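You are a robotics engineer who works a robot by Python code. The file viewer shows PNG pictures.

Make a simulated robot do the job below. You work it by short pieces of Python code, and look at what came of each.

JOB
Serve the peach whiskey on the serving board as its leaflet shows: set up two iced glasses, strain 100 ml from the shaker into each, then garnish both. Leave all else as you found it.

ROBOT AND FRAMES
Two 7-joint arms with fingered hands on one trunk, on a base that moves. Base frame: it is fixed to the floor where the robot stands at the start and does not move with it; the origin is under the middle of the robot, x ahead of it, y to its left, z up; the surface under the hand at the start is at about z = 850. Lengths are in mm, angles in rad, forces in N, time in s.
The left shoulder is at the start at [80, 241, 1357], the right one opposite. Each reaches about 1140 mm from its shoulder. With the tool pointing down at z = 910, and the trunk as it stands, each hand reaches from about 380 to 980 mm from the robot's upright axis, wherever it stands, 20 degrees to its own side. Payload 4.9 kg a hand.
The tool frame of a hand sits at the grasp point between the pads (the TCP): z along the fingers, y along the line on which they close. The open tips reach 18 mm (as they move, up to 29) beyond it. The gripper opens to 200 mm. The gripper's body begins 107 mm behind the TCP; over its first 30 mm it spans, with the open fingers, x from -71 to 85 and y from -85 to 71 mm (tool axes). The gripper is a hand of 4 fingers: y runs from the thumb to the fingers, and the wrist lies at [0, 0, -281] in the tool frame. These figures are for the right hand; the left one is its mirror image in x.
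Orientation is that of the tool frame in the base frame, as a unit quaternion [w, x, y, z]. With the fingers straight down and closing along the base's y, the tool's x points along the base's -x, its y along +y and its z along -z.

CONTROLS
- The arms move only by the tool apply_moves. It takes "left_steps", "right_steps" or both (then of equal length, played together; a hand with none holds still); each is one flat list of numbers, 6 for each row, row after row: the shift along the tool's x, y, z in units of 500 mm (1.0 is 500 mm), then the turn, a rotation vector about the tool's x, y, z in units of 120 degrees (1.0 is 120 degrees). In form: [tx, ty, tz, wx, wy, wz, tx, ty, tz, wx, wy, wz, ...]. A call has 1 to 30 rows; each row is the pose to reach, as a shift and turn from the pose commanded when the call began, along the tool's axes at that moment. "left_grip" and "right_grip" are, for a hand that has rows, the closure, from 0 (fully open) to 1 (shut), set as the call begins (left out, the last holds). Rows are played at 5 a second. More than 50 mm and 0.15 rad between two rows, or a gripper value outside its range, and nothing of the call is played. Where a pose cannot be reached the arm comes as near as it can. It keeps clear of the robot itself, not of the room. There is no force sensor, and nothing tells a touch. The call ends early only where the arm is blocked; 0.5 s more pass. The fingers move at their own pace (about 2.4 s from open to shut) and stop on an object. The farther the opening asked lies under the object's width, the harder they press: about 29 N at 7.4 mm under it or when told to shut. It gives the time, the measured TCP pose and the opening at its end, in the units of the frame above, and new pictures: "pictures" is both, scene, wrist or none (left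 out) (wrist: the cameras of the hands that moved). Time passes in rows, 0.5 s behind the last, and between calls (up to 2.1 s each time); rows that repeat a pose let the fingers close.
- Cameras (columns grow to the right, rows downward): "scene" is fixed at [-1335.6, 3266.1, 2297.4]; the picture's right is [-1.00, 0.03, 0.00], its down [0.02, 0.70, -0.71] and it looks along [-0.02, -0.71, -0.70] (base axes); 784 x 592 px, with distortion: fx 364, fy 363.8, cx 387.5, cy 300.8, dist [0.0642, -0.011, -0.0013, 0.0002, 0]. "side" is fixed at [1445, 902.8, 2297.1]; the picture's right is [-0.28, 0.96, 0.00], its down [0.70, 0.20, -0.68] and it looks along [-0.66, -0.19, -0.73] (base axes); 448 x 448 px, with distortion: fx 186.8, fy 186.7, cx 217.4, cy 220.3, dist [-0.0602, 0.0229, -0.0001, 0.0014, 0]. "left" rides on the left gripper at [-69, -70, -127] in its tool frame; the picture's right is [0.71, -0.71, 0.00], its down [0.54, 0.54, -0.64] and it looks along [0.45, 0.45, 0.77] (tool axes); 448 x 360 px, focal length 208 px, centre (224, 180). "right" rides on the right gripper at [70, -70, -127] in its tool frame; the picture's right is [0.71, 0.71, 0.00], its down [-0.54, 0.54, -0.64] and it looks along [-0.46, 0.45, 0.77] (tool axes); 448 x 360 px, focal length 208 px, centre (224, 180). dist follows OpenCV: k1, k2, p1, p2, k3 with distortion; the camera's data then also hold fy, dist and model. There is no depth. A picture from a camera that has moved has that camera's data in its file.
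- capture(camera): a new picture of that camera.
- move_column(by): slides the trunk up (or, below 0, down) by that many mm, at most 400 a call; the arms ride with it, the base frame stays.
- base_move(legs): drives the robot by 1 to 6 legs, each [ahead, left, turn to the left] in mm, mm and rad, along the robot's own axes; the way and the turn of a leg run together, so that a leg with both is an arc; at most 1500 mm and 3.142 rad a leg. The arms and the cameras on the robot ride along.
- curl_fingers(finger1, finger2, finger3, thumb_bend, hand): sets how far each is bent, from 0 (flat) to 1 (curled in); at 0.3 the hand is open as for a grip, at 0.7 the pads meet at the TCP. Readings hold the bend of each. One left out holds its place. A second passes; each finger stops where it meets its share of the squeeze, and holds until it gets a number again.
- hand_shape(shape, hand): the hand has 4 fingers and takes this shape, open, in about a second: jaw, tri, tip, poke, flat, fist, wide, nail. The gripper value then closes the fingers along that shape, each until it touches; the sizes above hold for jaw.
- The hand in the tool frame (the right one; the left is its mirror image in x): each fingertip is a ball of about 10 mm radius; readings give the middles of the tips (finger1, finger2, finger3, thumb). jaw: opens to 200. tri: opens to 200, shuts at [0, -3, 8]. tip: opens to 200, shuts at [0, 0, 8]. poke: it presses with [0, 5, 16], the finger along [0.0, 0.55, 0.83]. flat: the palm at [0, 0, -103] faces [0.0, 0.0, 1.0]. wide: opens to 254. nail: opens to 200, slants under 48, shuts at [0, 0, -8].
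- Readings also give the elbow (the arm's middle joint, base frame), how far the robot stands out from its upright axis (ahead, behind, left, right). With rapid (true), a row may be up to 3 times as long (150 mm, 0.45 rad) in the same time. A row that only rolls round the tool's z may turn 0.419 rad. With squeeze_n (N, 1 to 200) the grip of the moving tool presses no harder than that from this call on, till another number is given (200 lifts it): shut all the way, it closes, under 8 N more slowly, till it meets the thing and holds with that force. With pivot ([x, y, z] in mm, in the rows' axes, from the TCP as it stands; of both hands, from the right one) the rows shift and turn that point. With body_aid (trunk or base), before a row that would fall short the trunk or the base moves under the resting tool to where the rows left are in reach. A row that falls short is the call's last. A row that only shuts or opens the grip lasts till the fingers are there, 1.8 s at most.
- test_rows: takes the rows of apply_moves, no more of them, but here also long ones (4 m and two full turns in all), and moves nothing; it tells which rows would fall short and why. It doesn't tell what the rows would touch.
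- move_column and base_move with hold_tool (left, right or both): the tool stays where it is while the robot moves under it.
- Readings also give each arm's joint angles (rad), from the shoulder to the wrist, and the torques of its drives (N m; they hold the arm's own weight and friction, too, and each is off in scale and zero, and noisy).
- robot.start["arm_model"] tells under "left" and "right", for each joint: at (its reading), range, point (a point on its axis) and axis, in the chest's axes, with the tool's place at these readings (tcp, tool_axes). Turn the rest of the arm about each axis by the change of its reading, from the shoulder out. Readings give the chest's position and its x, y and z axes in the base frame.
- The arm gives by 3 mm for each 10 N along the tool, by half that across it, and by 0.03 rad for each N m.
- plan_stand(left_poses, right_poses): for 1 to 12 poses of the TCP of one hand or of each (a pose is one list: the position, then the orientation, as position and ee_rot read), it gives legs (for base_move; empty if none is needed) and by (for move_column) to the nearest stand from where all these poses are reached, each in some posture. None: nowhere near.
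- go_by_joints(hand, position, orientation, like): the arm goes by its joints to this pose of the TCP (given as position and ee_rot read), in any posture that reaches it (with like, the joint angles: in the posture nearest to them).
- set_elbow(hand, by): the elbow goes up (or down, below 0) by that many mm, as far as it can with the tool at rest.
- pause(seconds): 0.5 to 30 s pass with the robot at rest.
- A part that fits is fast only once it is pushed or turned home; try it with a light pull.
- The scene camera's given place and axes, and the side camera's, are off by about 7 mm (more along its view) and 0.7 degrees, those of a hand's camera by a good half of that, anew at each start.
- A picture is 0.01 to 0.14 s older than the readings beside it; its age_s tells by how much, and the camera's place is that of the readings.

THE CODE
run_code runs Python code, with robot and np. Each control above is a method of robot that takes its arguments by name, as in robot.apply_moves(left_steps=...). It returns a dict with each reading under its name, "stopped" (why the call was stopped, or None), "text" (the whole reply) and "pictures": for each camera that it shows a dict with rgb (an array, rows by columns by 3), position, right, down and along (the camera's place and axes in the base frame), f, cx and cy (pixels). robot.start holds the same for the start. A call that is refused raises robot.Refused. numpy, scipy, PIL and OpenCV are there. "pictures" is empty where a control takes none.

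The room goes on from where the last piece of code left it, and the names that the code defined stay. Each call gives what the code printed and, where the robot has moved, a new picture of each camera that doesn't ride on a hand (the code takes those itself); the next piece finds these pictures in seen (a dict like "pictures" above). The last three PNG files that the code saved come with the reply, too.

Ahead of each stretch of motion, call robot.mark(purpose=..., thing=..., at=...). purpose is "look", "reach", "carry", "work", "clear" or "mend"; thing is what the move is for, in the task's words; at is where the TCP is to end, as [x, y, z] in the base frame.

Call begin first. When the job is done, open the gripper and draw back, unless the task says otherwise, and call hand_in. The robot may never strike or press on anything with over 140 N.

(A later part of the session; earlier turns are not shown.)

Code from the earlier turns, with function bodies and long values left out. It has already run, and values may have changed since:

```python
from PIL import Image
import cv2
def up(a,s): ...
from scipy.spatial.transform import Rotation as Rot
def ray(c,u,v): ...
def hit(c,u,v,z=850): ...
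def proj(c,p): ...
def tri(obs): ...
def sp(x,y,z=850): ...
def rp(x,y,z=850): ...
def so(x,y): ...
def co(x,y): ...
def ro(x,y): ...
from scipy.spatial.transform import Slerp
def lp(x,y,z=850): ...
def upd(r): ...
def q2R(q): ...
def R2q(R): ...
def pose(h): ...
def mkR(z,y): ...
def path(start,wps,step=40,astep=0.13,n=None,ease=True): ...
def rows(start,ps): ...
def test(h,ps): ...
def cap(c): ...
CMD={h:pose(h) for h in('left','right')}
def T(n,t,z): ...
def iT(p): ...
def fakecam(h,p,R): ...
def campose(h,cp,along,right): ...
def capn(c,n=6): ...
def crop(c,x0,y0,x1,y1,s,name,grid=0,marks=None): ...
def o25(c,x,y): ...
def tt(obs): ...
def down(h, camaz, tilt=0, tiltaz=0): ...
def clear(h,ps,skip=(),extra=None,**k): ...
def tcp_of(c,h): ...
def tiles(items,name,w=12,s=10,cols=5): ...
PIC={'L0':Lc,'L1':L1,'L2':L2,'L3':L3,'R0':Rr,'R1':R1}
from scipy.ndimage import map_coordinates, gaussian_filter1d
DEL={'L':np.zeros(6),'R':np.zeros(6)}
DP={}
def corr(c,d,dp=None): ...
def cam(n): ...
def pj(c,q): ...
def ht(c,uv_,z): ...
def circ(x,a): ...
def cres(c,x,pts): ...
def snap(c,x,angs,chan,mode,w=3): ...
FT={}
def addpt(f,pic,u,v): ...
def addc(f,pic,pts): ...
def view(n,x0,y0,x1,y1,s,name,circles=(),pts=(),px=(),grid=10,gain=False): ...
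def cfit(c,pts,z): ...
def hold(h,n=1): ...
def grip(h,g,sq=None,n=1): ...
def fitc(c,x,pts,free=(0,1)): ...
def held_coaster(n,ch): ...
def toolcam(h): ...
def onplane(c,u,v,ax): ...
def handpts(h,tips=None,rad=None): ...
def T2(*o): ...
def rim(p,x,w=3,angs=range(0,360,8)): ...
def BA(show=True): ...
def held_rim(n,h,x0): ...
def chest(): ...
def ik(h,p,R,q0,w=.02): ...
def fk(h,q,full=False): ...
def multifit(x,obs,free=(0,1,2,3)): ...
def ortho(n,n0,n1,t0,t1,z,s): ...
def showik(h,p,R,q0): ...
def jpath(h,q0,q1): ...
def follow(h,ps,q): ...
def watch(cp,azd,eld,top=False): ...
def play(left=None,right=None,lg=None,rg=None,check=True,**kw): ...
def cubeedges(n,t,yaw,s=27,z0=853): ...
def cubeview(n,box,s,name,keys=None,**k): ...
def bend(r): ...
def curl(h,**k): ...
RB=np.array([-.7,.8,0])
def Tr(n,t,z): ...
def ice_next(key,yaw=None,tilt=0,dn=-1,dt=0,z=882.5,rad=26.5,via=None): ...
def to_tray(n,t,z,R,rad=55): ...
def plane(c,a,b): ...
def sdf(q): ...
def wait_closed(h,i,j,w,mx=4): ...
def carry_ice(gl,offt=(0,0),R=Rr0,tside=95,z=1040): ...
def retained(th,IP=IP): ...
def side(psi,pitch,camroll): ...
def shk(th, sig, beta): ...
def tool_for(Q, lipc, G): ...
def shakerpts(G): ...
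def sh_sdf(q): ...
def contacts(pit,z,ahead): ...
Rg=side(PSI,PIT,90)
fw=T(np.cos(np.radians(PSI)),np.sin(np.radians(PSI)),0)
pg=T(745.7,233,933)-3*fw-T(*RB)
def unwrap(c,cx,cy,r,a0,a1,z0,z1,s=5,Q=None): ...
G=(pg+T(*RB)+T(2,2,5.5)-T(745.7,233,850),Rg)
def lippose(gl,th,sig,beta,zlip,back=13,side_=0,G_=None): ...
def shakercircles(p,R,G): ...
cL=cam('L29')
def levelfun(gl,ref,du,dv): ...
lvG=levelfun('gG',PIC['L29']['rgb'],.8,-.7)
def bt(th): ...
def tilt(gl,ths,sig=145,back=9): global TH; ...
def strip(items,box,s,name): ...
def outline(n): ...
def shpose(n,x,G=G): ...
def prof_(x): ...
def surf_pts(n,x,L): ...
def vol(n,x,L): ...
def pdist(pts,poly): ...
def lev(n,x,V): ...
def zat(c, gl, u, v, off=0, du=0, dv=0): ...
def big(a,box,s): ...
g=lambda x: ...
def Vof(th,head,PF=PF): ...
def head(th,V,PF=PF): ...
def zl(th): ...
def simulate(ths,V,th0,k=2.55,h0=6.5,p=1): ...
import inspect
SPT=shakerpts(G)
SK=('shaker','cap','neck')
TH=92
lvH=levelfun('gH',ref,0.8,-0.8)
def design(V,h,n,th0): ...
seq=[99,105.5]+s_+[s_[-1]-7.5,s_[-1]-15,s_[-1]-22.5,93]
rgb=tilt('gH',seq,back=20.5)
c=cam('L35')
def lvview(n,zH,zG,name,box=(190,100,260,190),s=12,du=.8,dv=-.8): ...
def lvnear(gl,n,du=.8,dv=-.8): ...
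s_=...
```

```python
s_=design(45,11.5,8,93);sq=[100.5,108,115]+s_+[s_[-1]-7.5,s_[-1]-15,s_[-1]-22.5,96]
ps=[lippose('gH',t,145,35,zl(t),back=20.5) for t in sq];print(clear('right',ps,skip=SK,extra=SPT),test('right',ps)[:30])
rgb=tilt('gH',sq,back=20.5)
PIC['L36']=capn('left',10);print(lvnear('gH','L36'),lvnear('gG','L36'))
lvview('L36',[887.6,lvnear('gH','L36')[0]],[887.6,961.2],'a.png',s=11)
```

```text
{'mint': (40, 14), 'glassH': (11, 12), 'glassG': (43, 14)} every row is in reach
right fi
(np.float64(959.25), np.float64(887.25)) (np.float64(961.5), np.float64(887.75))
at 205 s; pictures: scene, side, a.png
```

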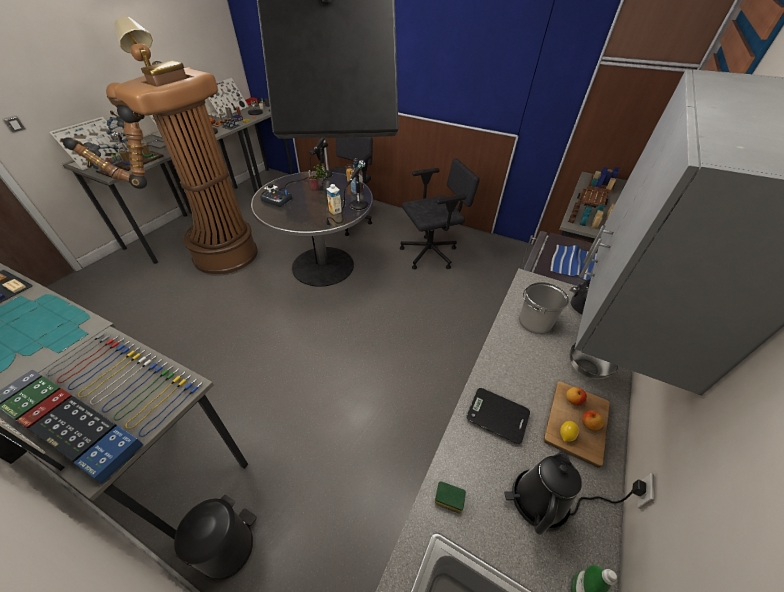

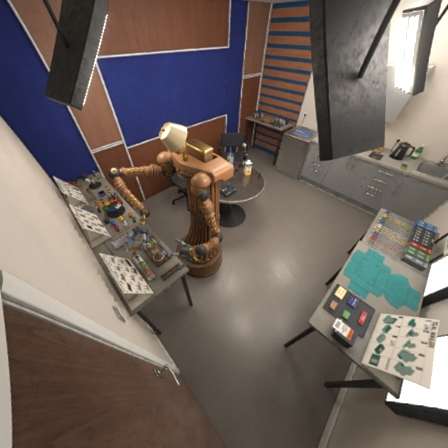

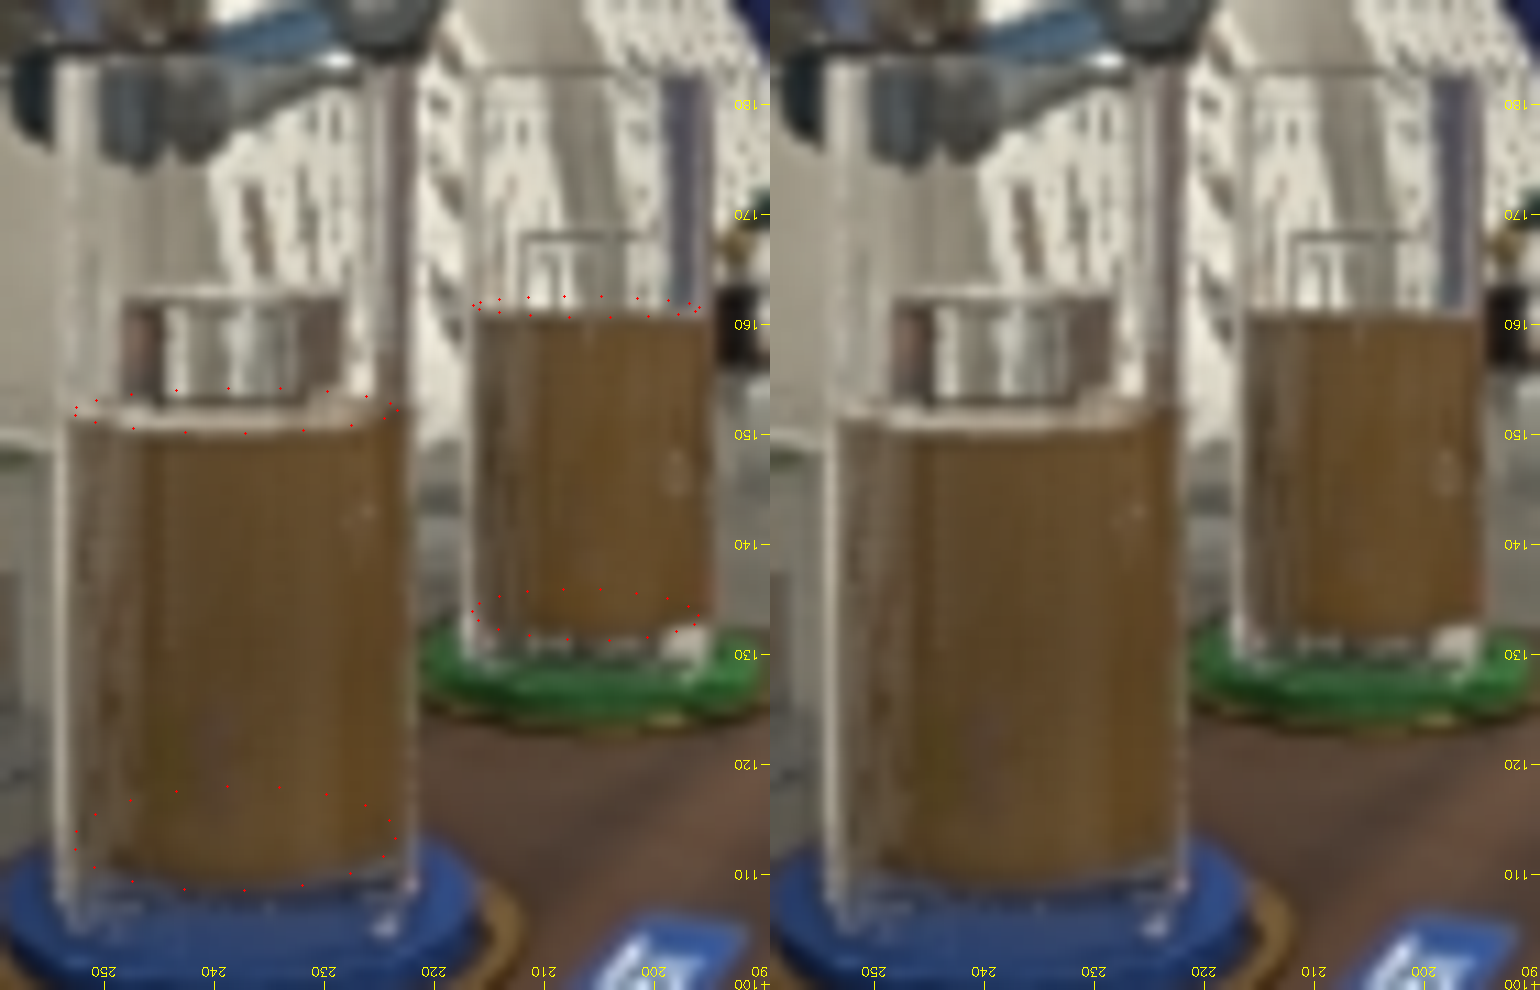

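```python
print(iT(pg),G[0],G[1].as_rotvec(),fw if 'fw' in globals() else None)
Qh=Rg*G[1].inv();print('shaker tilt at Rg',np.degrees(np.arccos(Qh.apply([0,0,1])[2])),'base',iT(pg-Qh.apply(G[0])))
a=CMD['right']
w1=lippose('gH',78,145,33,1100,back=30)
Rm=Slerp([0,1],Rot.concatenate([w1[1],Rg]))
w2=(T(700,340,1110),Rm(.45))
w3=(T(738,245,1060),Rm(.92))
w4=(pg+[0,0,70],Rg)
w5=(pg+[0,0,28],Rg)
ps=path(a,[w1,w2,w3,w4,w5],step=30,astep=.12)
for p in ps: 
    Q=p[1]*G[1].inv();print(np.round(iT(p[0])),round(np.degrees(np.arccos(Q.apply([0,0,1])[2]))),clear('right',[p],skip=SK,extra=SPT))
print(len(ps),test('right',ps))
```

```text
[744.3 230.  933. ] [-0.2 -0.1 88.5] [-0.9  1.6 -0.4] [1.  0.3 0. ]
shaker tilt at Rg 0.0 base [744.4 230.2 844.5]
[ 674.  419. 1070.] 92 {'mint': (47, 0), 'glassH': (30, 0), 'glassG': (51, 0)}
[ 678.  417. 1084.] 85 {'mint': (56, 0), 'glassH': (49, 0)}
[ 682.  413. 1094.] 79 {'mint': (58, 0), 'glassH': (59, 0)}
[ 684.  406. 1098.] 73 {'mint': (55, 0)}
[ 687.  395. 1102.] 67 {'mint': (53, 0)}
[ 690.  382. 1106.] 61 {'mint': (51, 0)}
[ 693.  368. 1108.] 55 {'mint': (48, 0), 'glassG': (59, 0)}
[ 696.  353. 1110.] 49 {'mint': (45, 0), 'glassG': (58, 0)}
[ 700.  339. 1110.] 43 {'mint': (43, 0), 'glassG': (57, 0)}
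[ 706.  324. 1108.] 37 {'mint': (41, 0), 'glassG': (58, 0)}
[ 713.  306. 1103.] 31 {'mint': (40, 0)}
[ 720.  289. 1095.] 25 {'mint': (41, 0)}
[ 727.  272. 1085.] 19 {'mint': (44, 0)}
[ 733.  257. 1073.] 12 {'straw1': (59, 0), 'mint': (48, 0)}
[ 738.  245. 1060.] 6 {'straw1': (57, 0), 'mint': (50, 0)}
[ 742.  235. 1035.] 3 {'straw1': (55, 0), 'mint': (56, 0)}
[ 744.  230. 1004.] 0 {'straw1': (48, 0), 'mint': (58, 0), 'rack': (55, 0), 'leaflet': (57, 0)}
[744. 230. 974.] 0 {'straw1': (48, 0), 'mint': (58, 0), 'table': (35, 0), 'board': (54, 0), 'rack': (55, 0), 'leaflet': (51, 0)}
[744. 230. 961.] 0 {'straw1': (48, 0), 'mint': (56, 0), 'table': (22, 0), 'board': (42, 0), 'rack': (54, 0), 'leaflet': (50, 0)}
19 every row is in reach
right fingertips at the last pose, as now bent (base frame): [[770.0, -222.0, 912.0], [743.0, -125.0, 916.0], [764.0, -128.0, 999.0], [788.0, -208.0, 1001.0]]
at 205 s; pictures: scene, side
```

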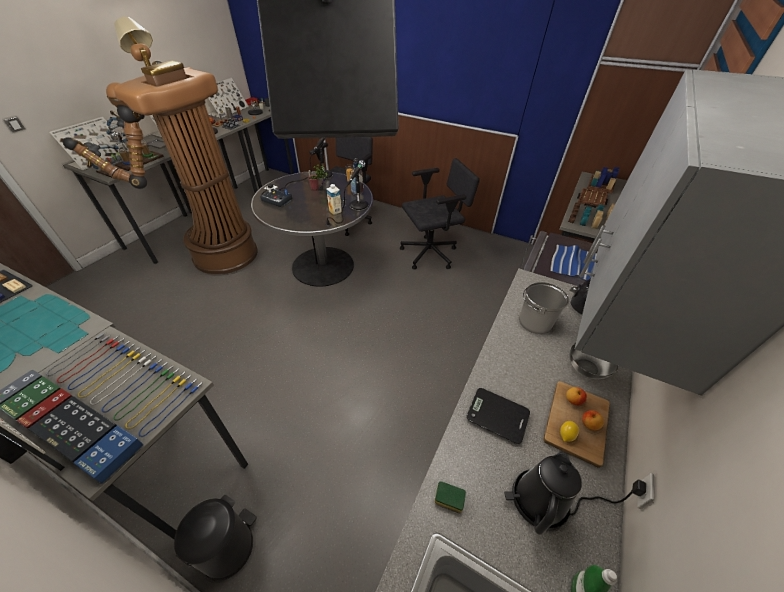

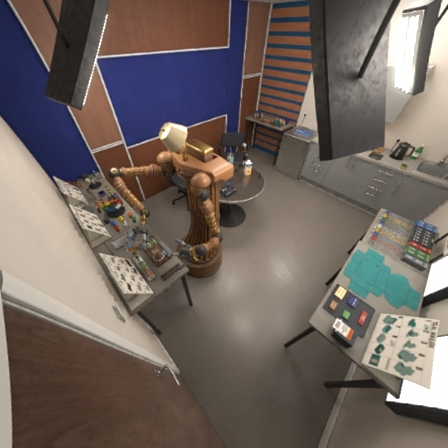

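```python
w5=(pg+[0,0,22],Rg)
ps=path(a,[w1,w2,w3,w4,w5],step=30,astep=.12)
robot.mark(purpose='carry',thing='shaker back to its place',at=[float(x) for x in pg+[0,0,4]])
r=play(right=ps)
PIC['R38']=capn('right',8);PIC['L37']=capn('left',6)
view('R38',100,0,400,300,4,'a.png',pts=shakercircles(*tcp_of(PIC['R38'],'right'),G),grid=20)
for k in ('R31','R32','R33','R34','R35'): print(k,np.round(iT(tcp_of(PIC[k],'right')[0]),1),np.round((tcp_of(PIC[k],'right')[1].inv()*Rg).magnitude(),3))
```

```text
right t 208.8 pos [ 758.8 -168.7  955.8] err [-0.8  4.2  0.8] rot err 0.002 open 107.3 q [1.182, 1.038, -1.965, 1.869, 0.34, -0.091, -1.752] elbow [103.8, -341.7, 1116.5]
R31 [745.1 233.8 934.6] 0.007
R32 [744.4 231.2 967.5] 0.004
R33 [ 662.6  245.3 1041.4] 1.345
R34 [ 660.2  246.8 1056.3] 1.76
R35 [ 666.1  241.4 1044.8] 1.644
at 209 s; pictures: scene, side, a.png
```

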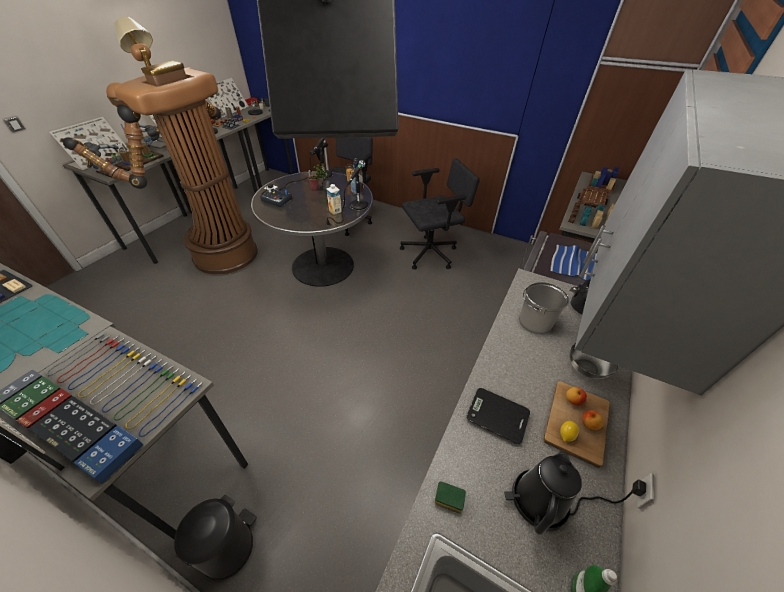

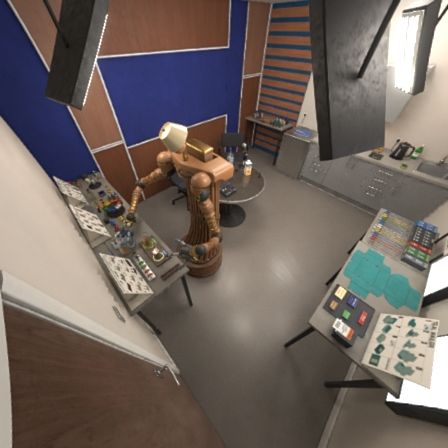

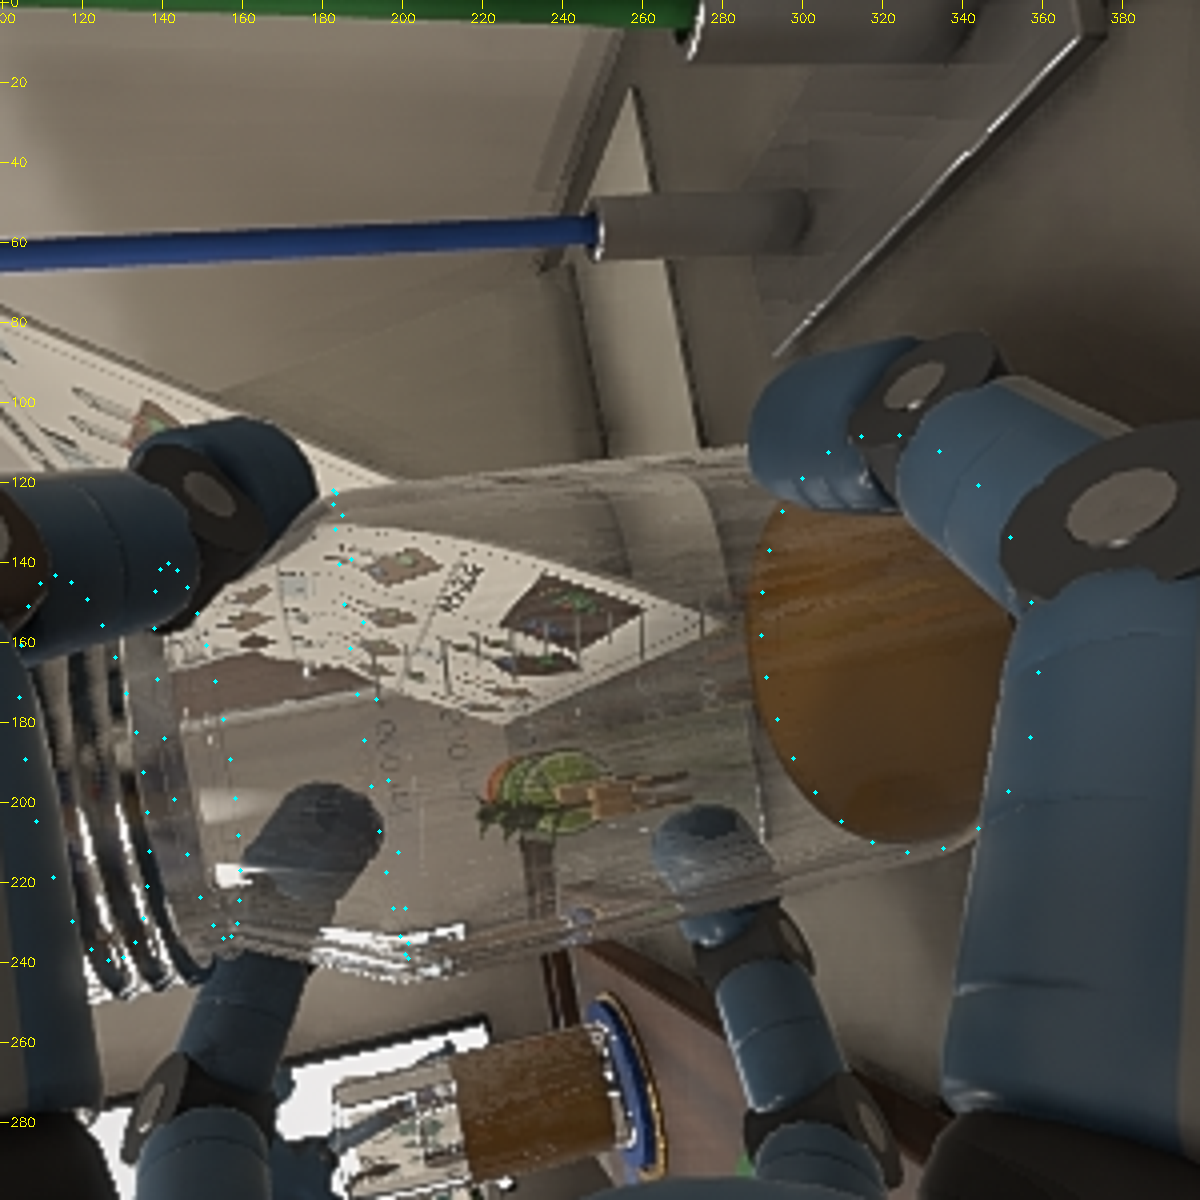

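```python
pd=pg+[0,0,2.5]+T(0.5,-0.5,0)
ps=[(pg+[0,0,z]+T(0.5,-0.5,0),Rg) for z in (14,8,4.5,2.5)]
r=play(right=ps)
PIC['R39']=capn('right',4)
robot.mark(purpose='clear',thing='shaker',at=[float(x) for x in pd])
r=grip('right',0.24,200)
print(r['right_opening'],np.round(r['right_fingertips']))
PIC['R40']=capn('right',8)
view('R40',0,0,448,360,3,'a.png',circles=[(745.7,233,855,45),(745.7,233,1049,18.4)],grid=50)
```

```text
right t 210.1 pos [ 759.7 -171.4  940. ] err [-0.1  2.2  4.5] rot err 0.008 open 107.3 q [1.175, 1.028, -1.976, 1.836, 0.328, -0.068, -1.754] elbow [103.2, -337.3, 1111.1]
right t 211.8 pos [ 759.3 -171.   936.8] err [-0.5  2.6  1.3] rot err 0.003 open 153.5 q [1.178, 1.019, -1.977, 1.831, 0.325, -0.061, -1.756] elbow [102.2, -337.3, 1108.3]
153.5 [[ 87.   0.   8.]
 [  0.  86.   8.]
 [-86.   0.   8.]
 [  0. -87.   8.]]
at 212 s; pictures: scene, side, a.png
```

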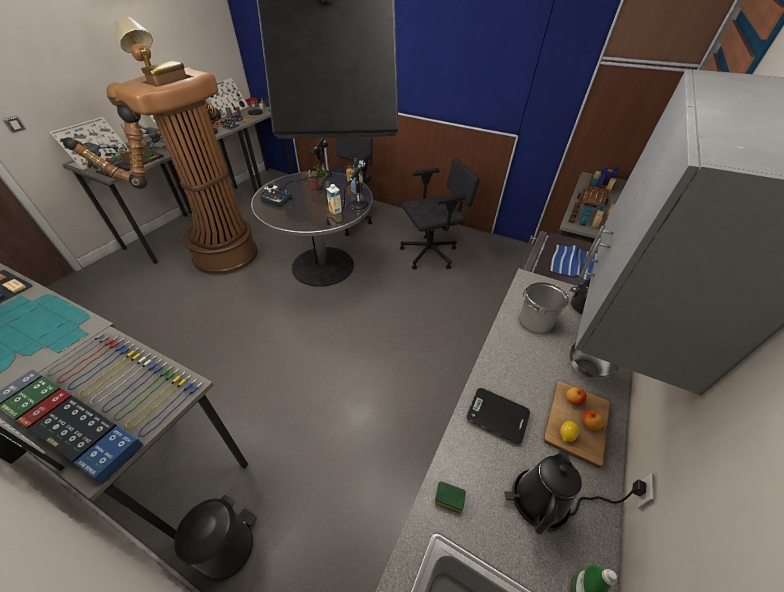

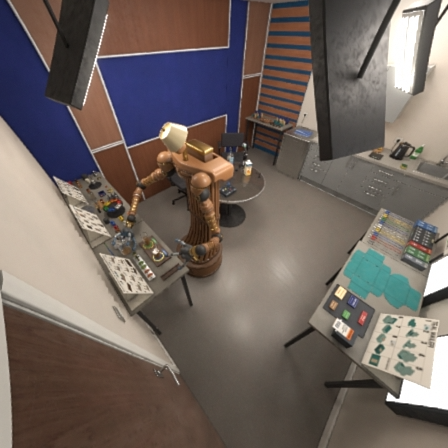

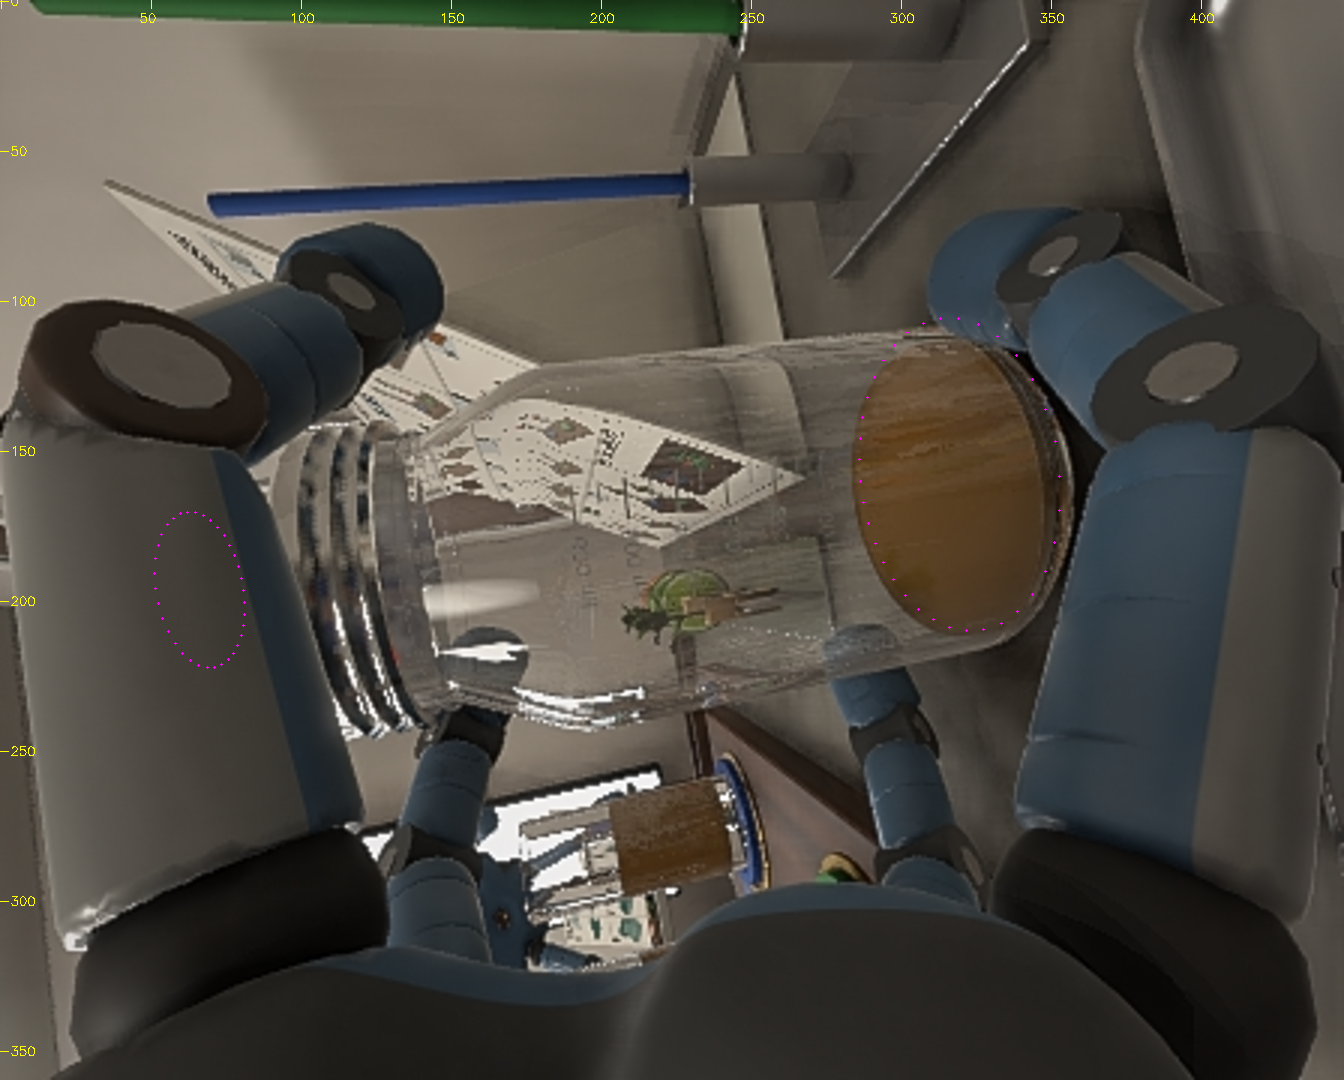

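```python
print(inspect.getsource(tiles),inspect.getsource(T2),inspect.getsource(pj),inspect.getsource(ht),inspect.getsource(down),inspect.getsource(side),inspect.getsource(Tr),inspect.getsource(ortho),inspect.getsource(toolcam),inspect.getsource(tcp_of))
print(RB,DEL,list(DP.keys()))
for k in PIC:
    try:
        c=cam(k);s=''
        for nm,P_ in(('g',(849,192,1047)),('b',(855,254,1047)),('rack',(709,480,905))):
            u=pj(c,np.array([P_],float))[0];d=(T(*P_)-c['position'])@c['along']
            if d>0 and 0<u[0]<448 and 0<u[1]<360:s+=' %s(%d,%d,d%d)'%(nm,u[0],u[1],d)
        print(k,np.round(iT(c['position'])),s)
    except Exception as e: print(k,'err')
```

```text
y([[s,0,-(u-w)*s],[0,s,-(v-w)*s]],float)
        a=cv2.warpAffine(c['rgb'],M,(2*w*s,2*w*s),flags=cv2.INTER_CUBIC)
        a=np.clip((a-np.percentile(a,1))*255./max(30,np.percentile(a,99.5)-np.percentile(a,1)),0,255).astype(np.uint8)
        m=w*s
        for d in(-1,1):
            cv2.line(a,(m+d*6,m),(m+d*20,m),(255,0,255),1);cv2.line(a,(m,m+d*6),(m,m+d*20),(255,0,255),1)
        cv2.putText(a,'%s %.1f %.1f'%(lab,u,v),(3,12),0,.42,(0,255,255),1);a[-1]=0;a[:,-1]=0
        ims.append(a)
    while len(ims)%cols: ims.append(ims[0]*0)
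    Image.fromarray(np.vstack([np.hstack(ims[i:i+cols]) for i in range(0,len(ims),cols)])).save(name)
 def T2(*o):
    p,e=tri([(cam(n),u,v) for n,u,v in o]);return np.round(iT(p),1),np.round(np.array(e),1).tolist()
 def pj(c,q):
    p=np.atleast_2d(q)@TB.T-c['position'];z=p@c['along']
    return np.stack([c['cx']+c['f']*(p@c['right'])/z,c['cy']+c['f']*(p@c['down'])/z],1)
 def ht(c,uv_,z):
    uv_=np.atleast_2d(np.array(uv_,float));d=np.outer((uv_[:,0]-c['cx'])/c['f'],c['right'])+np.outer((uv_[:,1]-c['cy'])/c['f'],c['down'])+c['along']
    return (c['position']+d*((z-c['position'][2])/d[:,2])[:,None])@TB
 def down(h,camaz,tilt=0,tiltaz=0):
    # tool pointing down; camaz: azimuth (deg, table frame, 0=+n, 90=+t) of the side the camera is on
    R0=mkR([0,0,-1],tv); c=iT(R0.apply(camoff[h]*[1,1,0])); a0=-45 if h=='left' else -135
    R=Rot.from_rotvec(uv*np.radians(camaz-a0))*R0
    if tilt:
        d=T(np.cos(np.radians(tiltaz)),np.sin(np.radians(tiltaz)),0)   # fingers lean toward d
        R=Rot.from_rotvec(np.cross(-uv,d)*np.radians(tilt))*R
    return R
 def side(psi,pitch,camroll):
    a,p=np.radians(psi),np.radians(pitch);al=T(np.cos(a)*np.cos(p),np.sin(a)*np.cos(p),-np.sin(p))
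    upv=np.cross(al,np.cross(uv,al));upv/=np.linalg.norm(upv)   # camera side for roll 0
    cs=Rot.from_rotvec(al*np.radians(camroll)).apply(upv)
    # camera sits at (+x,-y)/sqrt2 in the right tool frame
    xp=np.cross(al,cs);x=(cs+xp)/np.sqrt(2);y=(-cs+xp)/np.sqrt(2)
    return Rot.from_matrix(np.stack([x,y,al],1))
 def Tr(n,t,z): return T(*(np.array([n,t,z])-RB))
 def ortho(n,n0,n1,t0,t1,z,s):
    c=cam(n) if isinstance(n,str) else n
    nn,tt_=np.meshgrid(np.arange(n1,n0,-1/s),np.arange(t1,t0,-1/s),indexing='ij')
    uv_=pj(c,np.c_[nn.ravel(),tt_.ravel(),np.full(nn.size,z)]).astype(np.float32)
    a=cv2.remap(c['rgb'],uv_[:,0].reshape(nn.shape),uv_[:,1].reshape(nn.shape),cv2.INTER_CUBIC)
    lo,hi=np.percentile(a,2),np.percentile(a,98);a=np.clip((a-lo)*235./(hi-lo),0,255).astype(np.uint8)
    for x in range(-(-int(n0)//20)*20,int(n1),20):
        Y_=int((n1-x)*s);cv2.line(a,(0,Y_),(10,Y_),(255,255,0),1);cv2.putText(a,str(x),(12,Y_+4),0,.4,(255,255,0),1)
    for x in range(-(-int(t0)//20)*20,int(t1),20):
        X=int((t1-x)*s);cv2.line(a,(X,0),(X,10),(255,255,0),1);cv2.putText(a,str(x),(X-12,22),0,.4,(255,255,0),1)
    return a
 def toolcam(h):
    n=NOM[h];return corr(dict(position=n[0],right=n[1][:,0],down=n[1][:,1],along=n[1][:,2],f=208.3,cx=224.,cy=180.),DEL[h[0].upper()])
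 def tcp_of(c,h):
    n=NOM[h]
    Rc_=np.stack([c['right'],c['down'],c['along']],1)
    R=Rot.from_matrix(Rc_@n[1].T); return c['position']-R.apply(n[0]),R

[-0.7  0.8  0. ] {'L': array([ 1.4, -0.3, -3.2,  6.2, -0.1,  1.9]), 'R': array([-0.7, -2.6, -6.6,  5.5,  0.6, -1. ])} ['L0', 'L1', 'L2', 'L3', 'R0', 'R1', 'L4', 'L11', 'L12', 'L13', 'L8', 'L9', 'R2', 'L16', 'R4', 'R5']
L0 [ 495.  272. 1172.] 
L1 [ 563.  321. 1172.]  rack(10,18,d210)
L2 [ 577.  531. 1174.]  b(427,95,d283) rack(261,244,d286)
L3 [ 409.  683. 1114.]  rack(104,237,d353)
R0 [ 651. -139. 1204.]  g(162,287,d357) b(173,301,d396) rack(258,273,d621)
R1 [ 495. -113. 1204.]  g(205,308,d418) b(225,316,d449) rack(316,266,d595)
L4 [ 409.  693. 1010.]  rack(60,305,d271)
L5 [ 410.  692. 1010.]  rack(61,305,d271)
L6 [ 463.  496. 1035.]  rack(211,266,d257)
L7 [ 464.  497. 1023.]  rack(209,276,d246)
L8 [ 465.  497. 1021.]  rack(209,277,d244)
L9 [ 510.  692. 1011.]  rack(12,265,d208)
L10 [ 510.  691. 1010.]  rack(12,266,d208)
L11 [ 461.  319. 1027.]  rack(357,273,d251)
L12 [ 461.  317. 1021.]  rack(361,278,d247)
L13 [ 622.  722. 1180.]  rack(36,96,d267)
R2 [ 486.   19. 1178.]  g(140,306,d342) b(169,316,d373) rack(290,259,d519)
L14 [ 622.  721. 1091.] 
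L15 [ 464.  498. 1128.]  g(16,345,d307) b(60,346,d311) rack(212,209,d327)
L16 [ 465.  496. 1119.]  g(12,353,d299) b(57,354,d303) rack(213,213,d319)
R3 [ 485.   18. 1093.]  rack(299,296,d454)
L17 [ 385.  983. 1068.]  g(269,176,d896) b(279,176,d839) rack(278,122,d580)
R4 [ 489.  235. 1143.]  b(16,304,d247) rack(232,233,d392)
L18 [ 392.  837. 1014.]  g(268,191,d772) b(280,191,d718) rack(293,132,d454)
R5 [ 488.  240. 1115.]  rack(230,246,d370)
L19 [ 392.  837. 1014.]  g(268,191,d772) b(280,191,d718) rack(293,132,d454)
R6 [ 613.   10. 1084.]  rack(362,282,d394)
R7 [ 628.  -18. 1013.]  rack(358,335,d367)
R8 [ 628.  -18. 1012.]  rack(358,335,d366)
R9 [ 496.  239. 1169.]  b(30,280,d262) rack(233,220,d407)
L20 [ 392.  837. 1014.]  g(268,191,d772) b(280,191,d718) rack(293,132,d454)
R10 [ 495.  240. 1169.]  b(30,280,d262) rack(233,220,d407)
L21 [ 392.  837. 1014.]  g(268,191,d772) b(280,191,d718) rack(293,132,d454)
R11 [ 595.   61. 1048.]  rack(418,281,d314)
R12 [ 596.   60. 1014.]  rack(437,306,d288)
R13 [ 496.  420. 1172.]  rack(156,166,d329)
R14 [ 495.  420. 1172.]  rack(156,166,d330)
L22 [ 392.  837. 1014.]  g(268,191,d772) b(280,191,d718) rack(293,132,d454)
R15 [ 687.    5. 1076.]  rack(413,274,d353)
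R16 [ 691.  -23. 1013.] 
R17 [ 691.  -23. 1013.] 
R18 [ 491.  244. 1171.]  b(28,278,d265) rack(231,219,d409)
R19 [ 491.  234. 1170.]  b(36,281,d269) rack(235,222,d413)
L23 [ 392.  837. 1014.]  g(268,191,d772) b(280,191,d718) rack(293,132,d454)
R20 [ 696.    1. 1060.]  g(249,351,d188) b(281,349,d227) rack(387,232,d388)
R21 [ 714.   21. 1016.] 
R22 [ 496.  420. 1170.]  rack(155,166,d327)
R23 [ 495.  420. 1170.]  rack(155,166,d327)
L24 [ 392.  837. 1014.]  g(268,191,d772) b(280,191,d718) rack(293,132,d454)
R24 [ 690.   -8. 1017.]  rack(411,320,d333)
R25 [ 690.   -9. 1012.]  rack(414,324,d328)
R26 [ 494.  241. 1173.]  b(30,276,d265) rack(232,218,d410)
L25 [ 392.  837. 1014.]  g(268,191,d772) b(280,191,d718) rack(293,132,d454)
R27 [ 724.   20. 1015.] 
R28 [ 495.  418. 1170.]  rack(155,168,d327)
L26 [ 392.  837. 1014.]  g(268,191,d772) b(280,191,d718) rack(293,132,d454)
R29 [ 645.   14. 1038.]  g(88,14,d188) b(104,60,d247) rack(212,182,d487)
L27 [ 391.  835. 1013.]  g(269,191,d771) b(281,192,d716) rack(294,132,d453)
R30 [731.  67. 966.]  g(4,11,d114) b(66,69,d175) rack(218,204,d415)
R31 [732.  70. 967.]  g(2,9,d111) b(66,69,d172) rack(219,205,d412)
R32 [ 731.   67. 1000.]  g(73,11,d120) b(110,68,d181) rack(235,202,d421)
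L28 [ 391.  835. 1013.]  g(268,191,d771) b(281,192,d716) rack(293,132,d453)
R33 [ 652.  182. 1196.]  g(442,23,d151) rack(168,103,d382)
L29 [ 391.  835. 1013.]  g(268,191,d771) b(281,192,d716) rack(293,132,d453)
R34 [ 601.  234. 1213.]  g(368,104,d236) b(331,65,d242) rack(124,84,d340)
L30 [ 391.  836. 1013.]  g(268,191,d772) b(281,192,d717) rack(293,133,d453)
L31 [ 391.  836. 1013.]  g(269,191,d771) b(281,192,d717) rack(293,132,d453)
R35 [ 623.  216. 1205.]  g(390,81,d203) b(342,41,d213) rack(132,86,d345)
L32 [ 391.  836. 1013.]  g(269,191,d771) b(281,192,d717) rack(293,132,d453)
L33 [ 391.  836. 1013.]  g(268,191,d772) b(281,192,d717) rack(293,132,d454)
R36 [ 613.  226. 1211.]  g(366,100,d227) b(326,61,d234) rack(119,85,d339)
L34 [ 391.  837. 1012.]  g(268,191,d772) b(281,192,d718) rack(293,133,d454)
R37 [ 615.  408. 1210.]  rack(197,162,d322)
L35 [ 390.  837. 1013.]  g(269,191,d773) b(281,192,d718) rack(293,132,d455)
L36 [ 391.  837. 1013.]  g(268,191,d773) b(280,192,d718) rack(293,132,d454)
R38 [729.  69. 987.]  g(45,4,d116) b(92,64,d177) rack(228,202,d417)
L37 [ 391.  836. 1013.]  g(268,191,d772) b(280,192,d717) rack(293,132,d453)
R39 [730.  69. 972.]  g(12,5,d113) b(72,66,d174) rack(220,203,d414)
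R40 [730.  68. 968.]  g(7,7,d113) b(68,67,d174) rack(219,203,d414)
at 212 s; pictures: none, as the robot has not moved
```

```python
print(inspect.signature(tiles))
def tl(items,name,w=14,s=8,cols=5):
    ims=[]
    for n,P_ in items:
        c=cam(n);u,v=pj(c,np.array([P_],float))[0] if len(P_)==3 else P_
        M=np.array([[s,0,-(u-w)*s],[0,s,-(v-w)*s]],float)
        a=cv2.warpAffine(c['rgb'],M,(2*w*s,2*w*s),flags=cv2.INTER_CUBIC)
        m=w*s
        for d in(-1,1):
            cv2.line(a,(m+d*6,m),(m+d*20,m),(255,0,255),1);cv2.line(a,(m,m+d*6),(m,m+d*20),(255,0,255),1)
        cv2.putText(a,'%s %.1f %.1f'%(n,u,v),(3,12),0,.42,(0,255,255),1);a[-1]=0;a[:,-1]=0
        ims.append(a)
    while len(ims)%cols: ims.append(ims[0]*0)
    Image.fromarray(np.vstack([np.hstack(ims[i:i+cols]) for i in range(0,len(ims),cols)])).save(name)
SG=np.array([849,192,1047.]);SB=np.array([855,254,1047.])
tl([(n,SG) for n in('R29','R32','R40','R34','R35','R36','R2','R20','L36','R33')]+[(n,SB) for n in('R29','R32','R40','R34','R35','R36','R26','R19','L36','L2')],'a.png')
```

```text
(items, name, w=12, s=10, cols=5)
at 212 s; pictures: a.png
```

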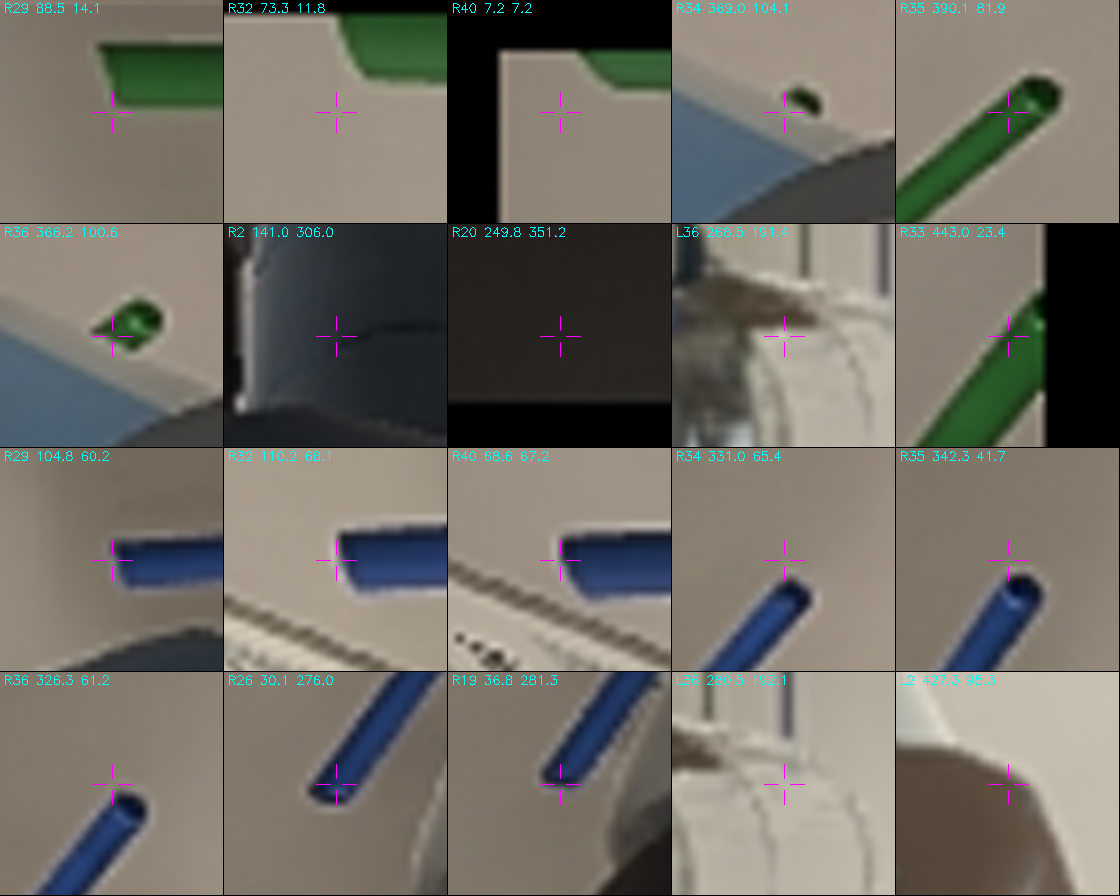

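```python
g_,e=T2(('R29',88,9.5),('R35',393.85,79.9),('R36',369.95,98.6));print(g_,e)
b_,e=T2(('R29',105.7,60.7),('R32',111.6,68.35),('R40',70.1,68.3),('R34',332.1,70),('R35',344.05,45.7),('R36',328.3,64.45),('R26',29.2,277.25),('R19',36.8,280.4));print(b_,e)
SG,SB=g_,b_
view('R29',60,0,300,120,5,'a.png',pts=[[*SG[:2],z] for z in(853,880,910,950,1000,SG[2])]+[[*SB[:2],z] for z in(853,880,910,950,1000,SB[2])],grid=20)
ims=[]
for n,gl in(('R26','gG'),('R28','gG'),('R28','gH'),('R29','gG')):
    c=cam(n);u,v=pj(c,np.array([np.r_[FT[gl][:2],960]]))[0];print(n,gl,u,v)
```

```text
[ 853.7  190.8 1047.1] [[-1.3, -1.1], [-0.3, -0.1], [-0.9, 0.4]]
[ 853.2  251.6 1046.3] [[-0.4, -0.8], [-1.2, -0.0], [-2.0, -0.8], [-0.7, -2.0], [-1.2, -1.1], [-1.6, -0.6], [-0.5, -2.9], [-1.3, -0.7]]
R26 gG 226.97712596344886 126.72412348460094
R28 gG 50.06625654046178 -40.07317621408322
R28 gH 227.6505027225594 130.4619414916944
R29 gG 234.50166038952827 265.4119579425086
at 212 s; pictures: a.png
```

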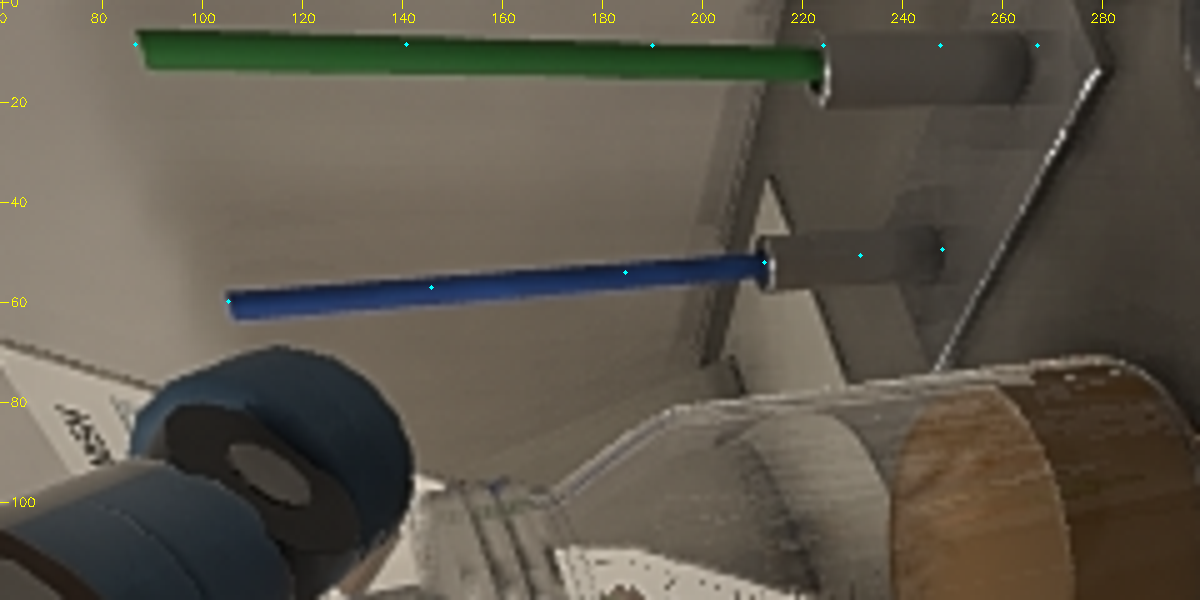

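```python
def fullview(n,P_,w,s,name,**k):
    u,v=pj(cam(n),np.array([P_],float))[0];u,v=int(u),int(v)
    view(n,max(0,u-w),max(0,v-w),min(448,u+w),min(360,v+w),s,name,**k);return Image.open(name).copy()
def montage(ims,name,cols=3):
    W=max(i.size[0] for i in ims);H=max(i.size[1] for i in ims);rws=-(-len(ims)//cols)
    M=Image.new('RGB',(W*cols,H*rws))
    for k,i in enumerate(ims):M.paste(i,((k%cols)*W,(k//cols)*H))
    M.save(name)
ims=[fullview(n,np.r_[FT[gl][:2],960],50,5,'t.png',gain=True) for n,gl in(('R19','gG'),('R26','gG'),('R29','gG'),('R14','gH'),('R23','gH'),('R28','gH'))]
montage(ims,'a.png')
ims=[fullview(n,(564,400,950),45,8,'t.png',gain=True).rotate(180) for n in('L24','L27')]
montage(ims,'b.png',2)
import os;os.remove('t.png')
```

```text
at 212 s; pictures: a.png, b.png
```

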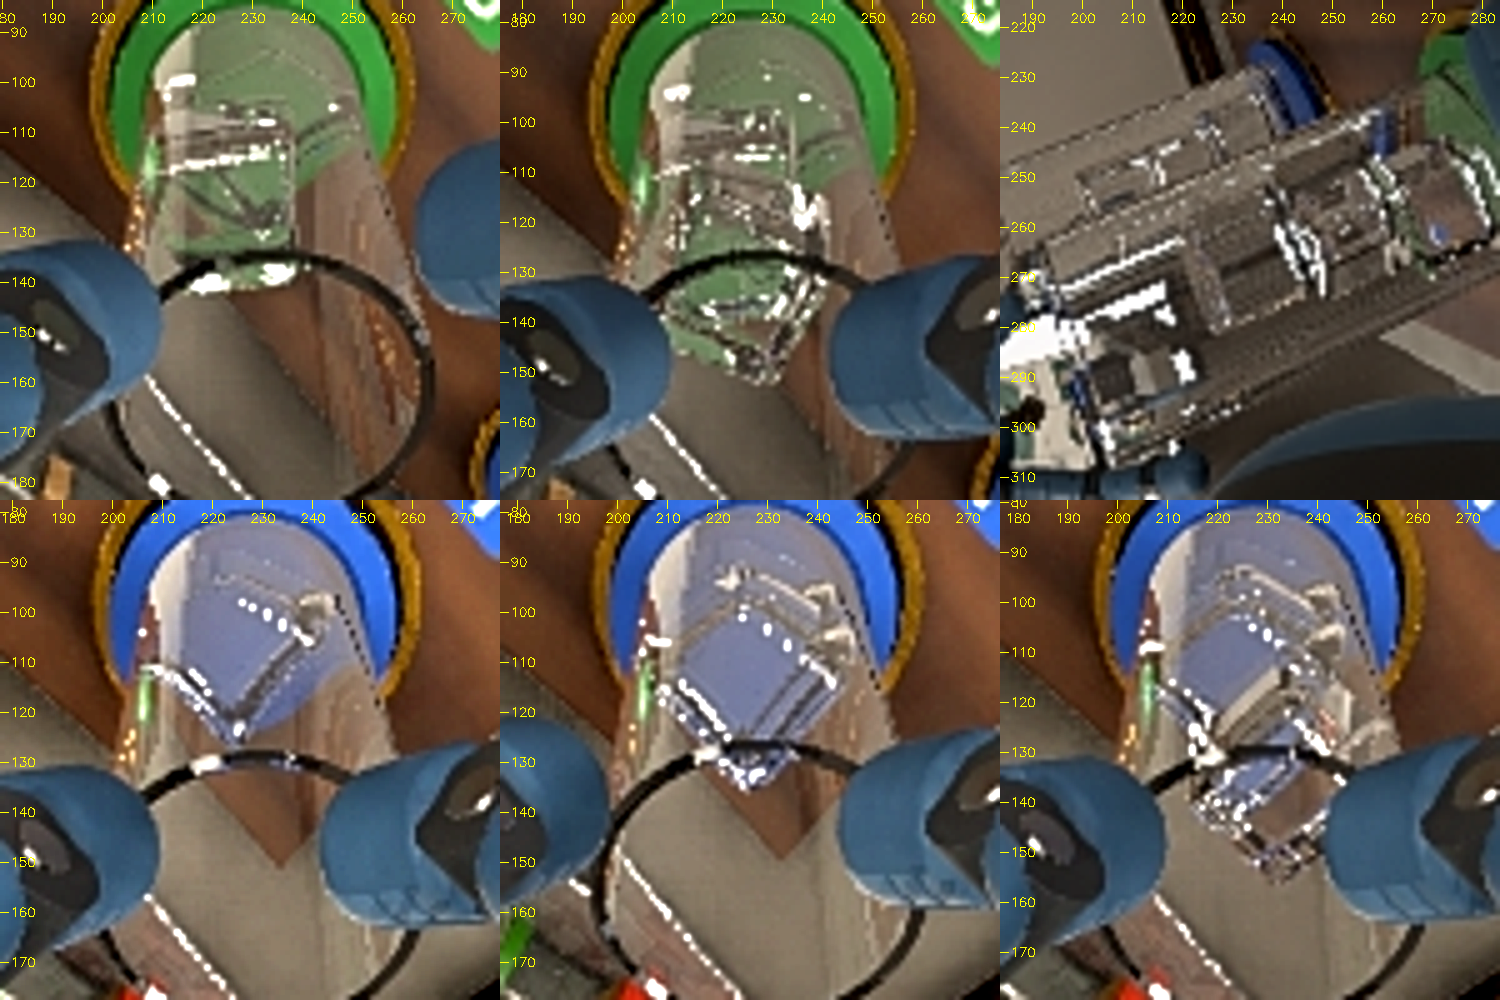

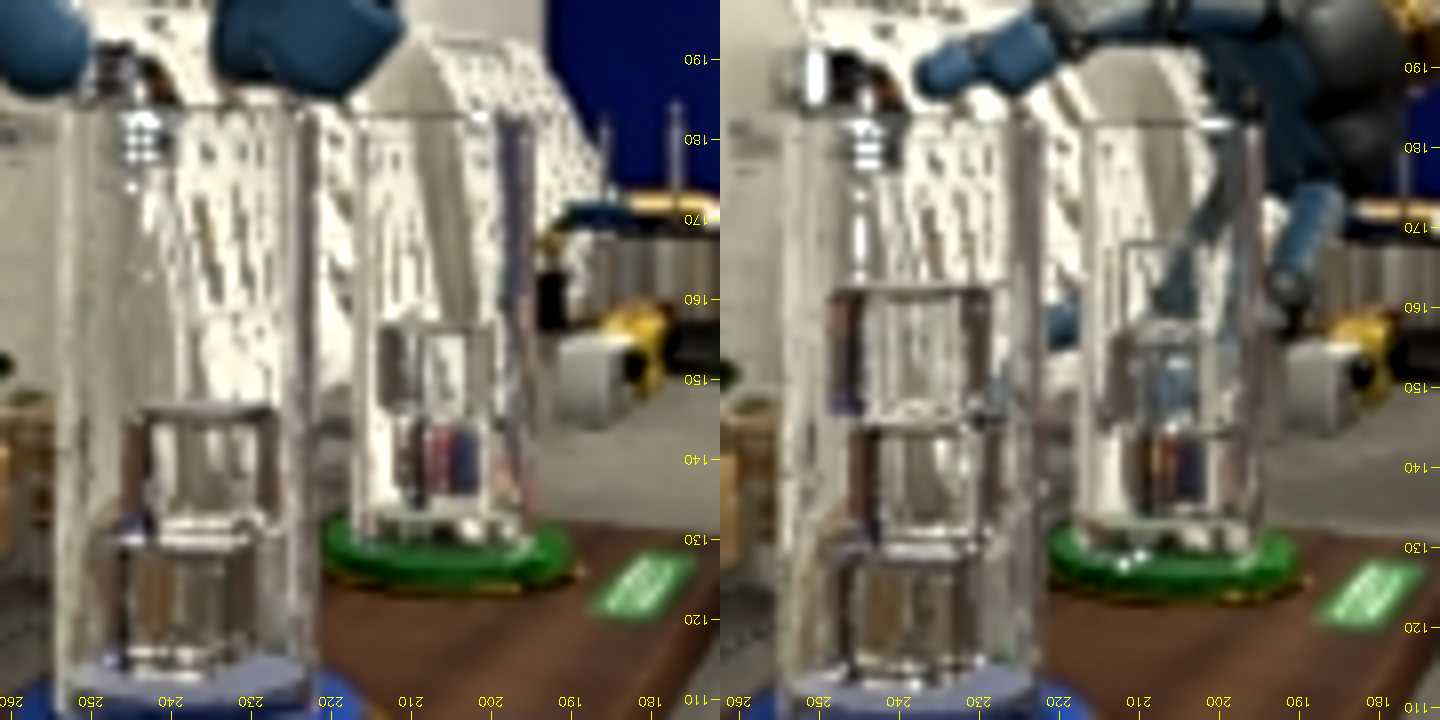

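```python
ims=[]
for n,gl,z in(('R10','gG',917),('R19','gG',946.5),('R26','gG',976),('R14','gH',917),('R23','gH',946.5),('R28','gH',976)):
    g=FT[gl];s=7;a=ortho(n,g[0]-34,g[0]+34,g[1]-34,g[1]+34,z,s).copy()
    cv2.circle(a,(34*s,34*s),27*s,(255,0,255),1);cv2.circle(a,(34*s,34*s),2,(255,0,255),-1)
    for x in range(-20,21,10):
        for y in range(-20,21,10):cv2.circle(a,((34+x)*s,(34+y)*s),1,(255,255,0),-1)
    cv2.putText(a,n+gl,(100,460),0,.6,(0,255,255),1);ims.append(Image.fromarray(a))
montage(ims,'a.png')
```

```text
at 212 s; pictures: a.png
```

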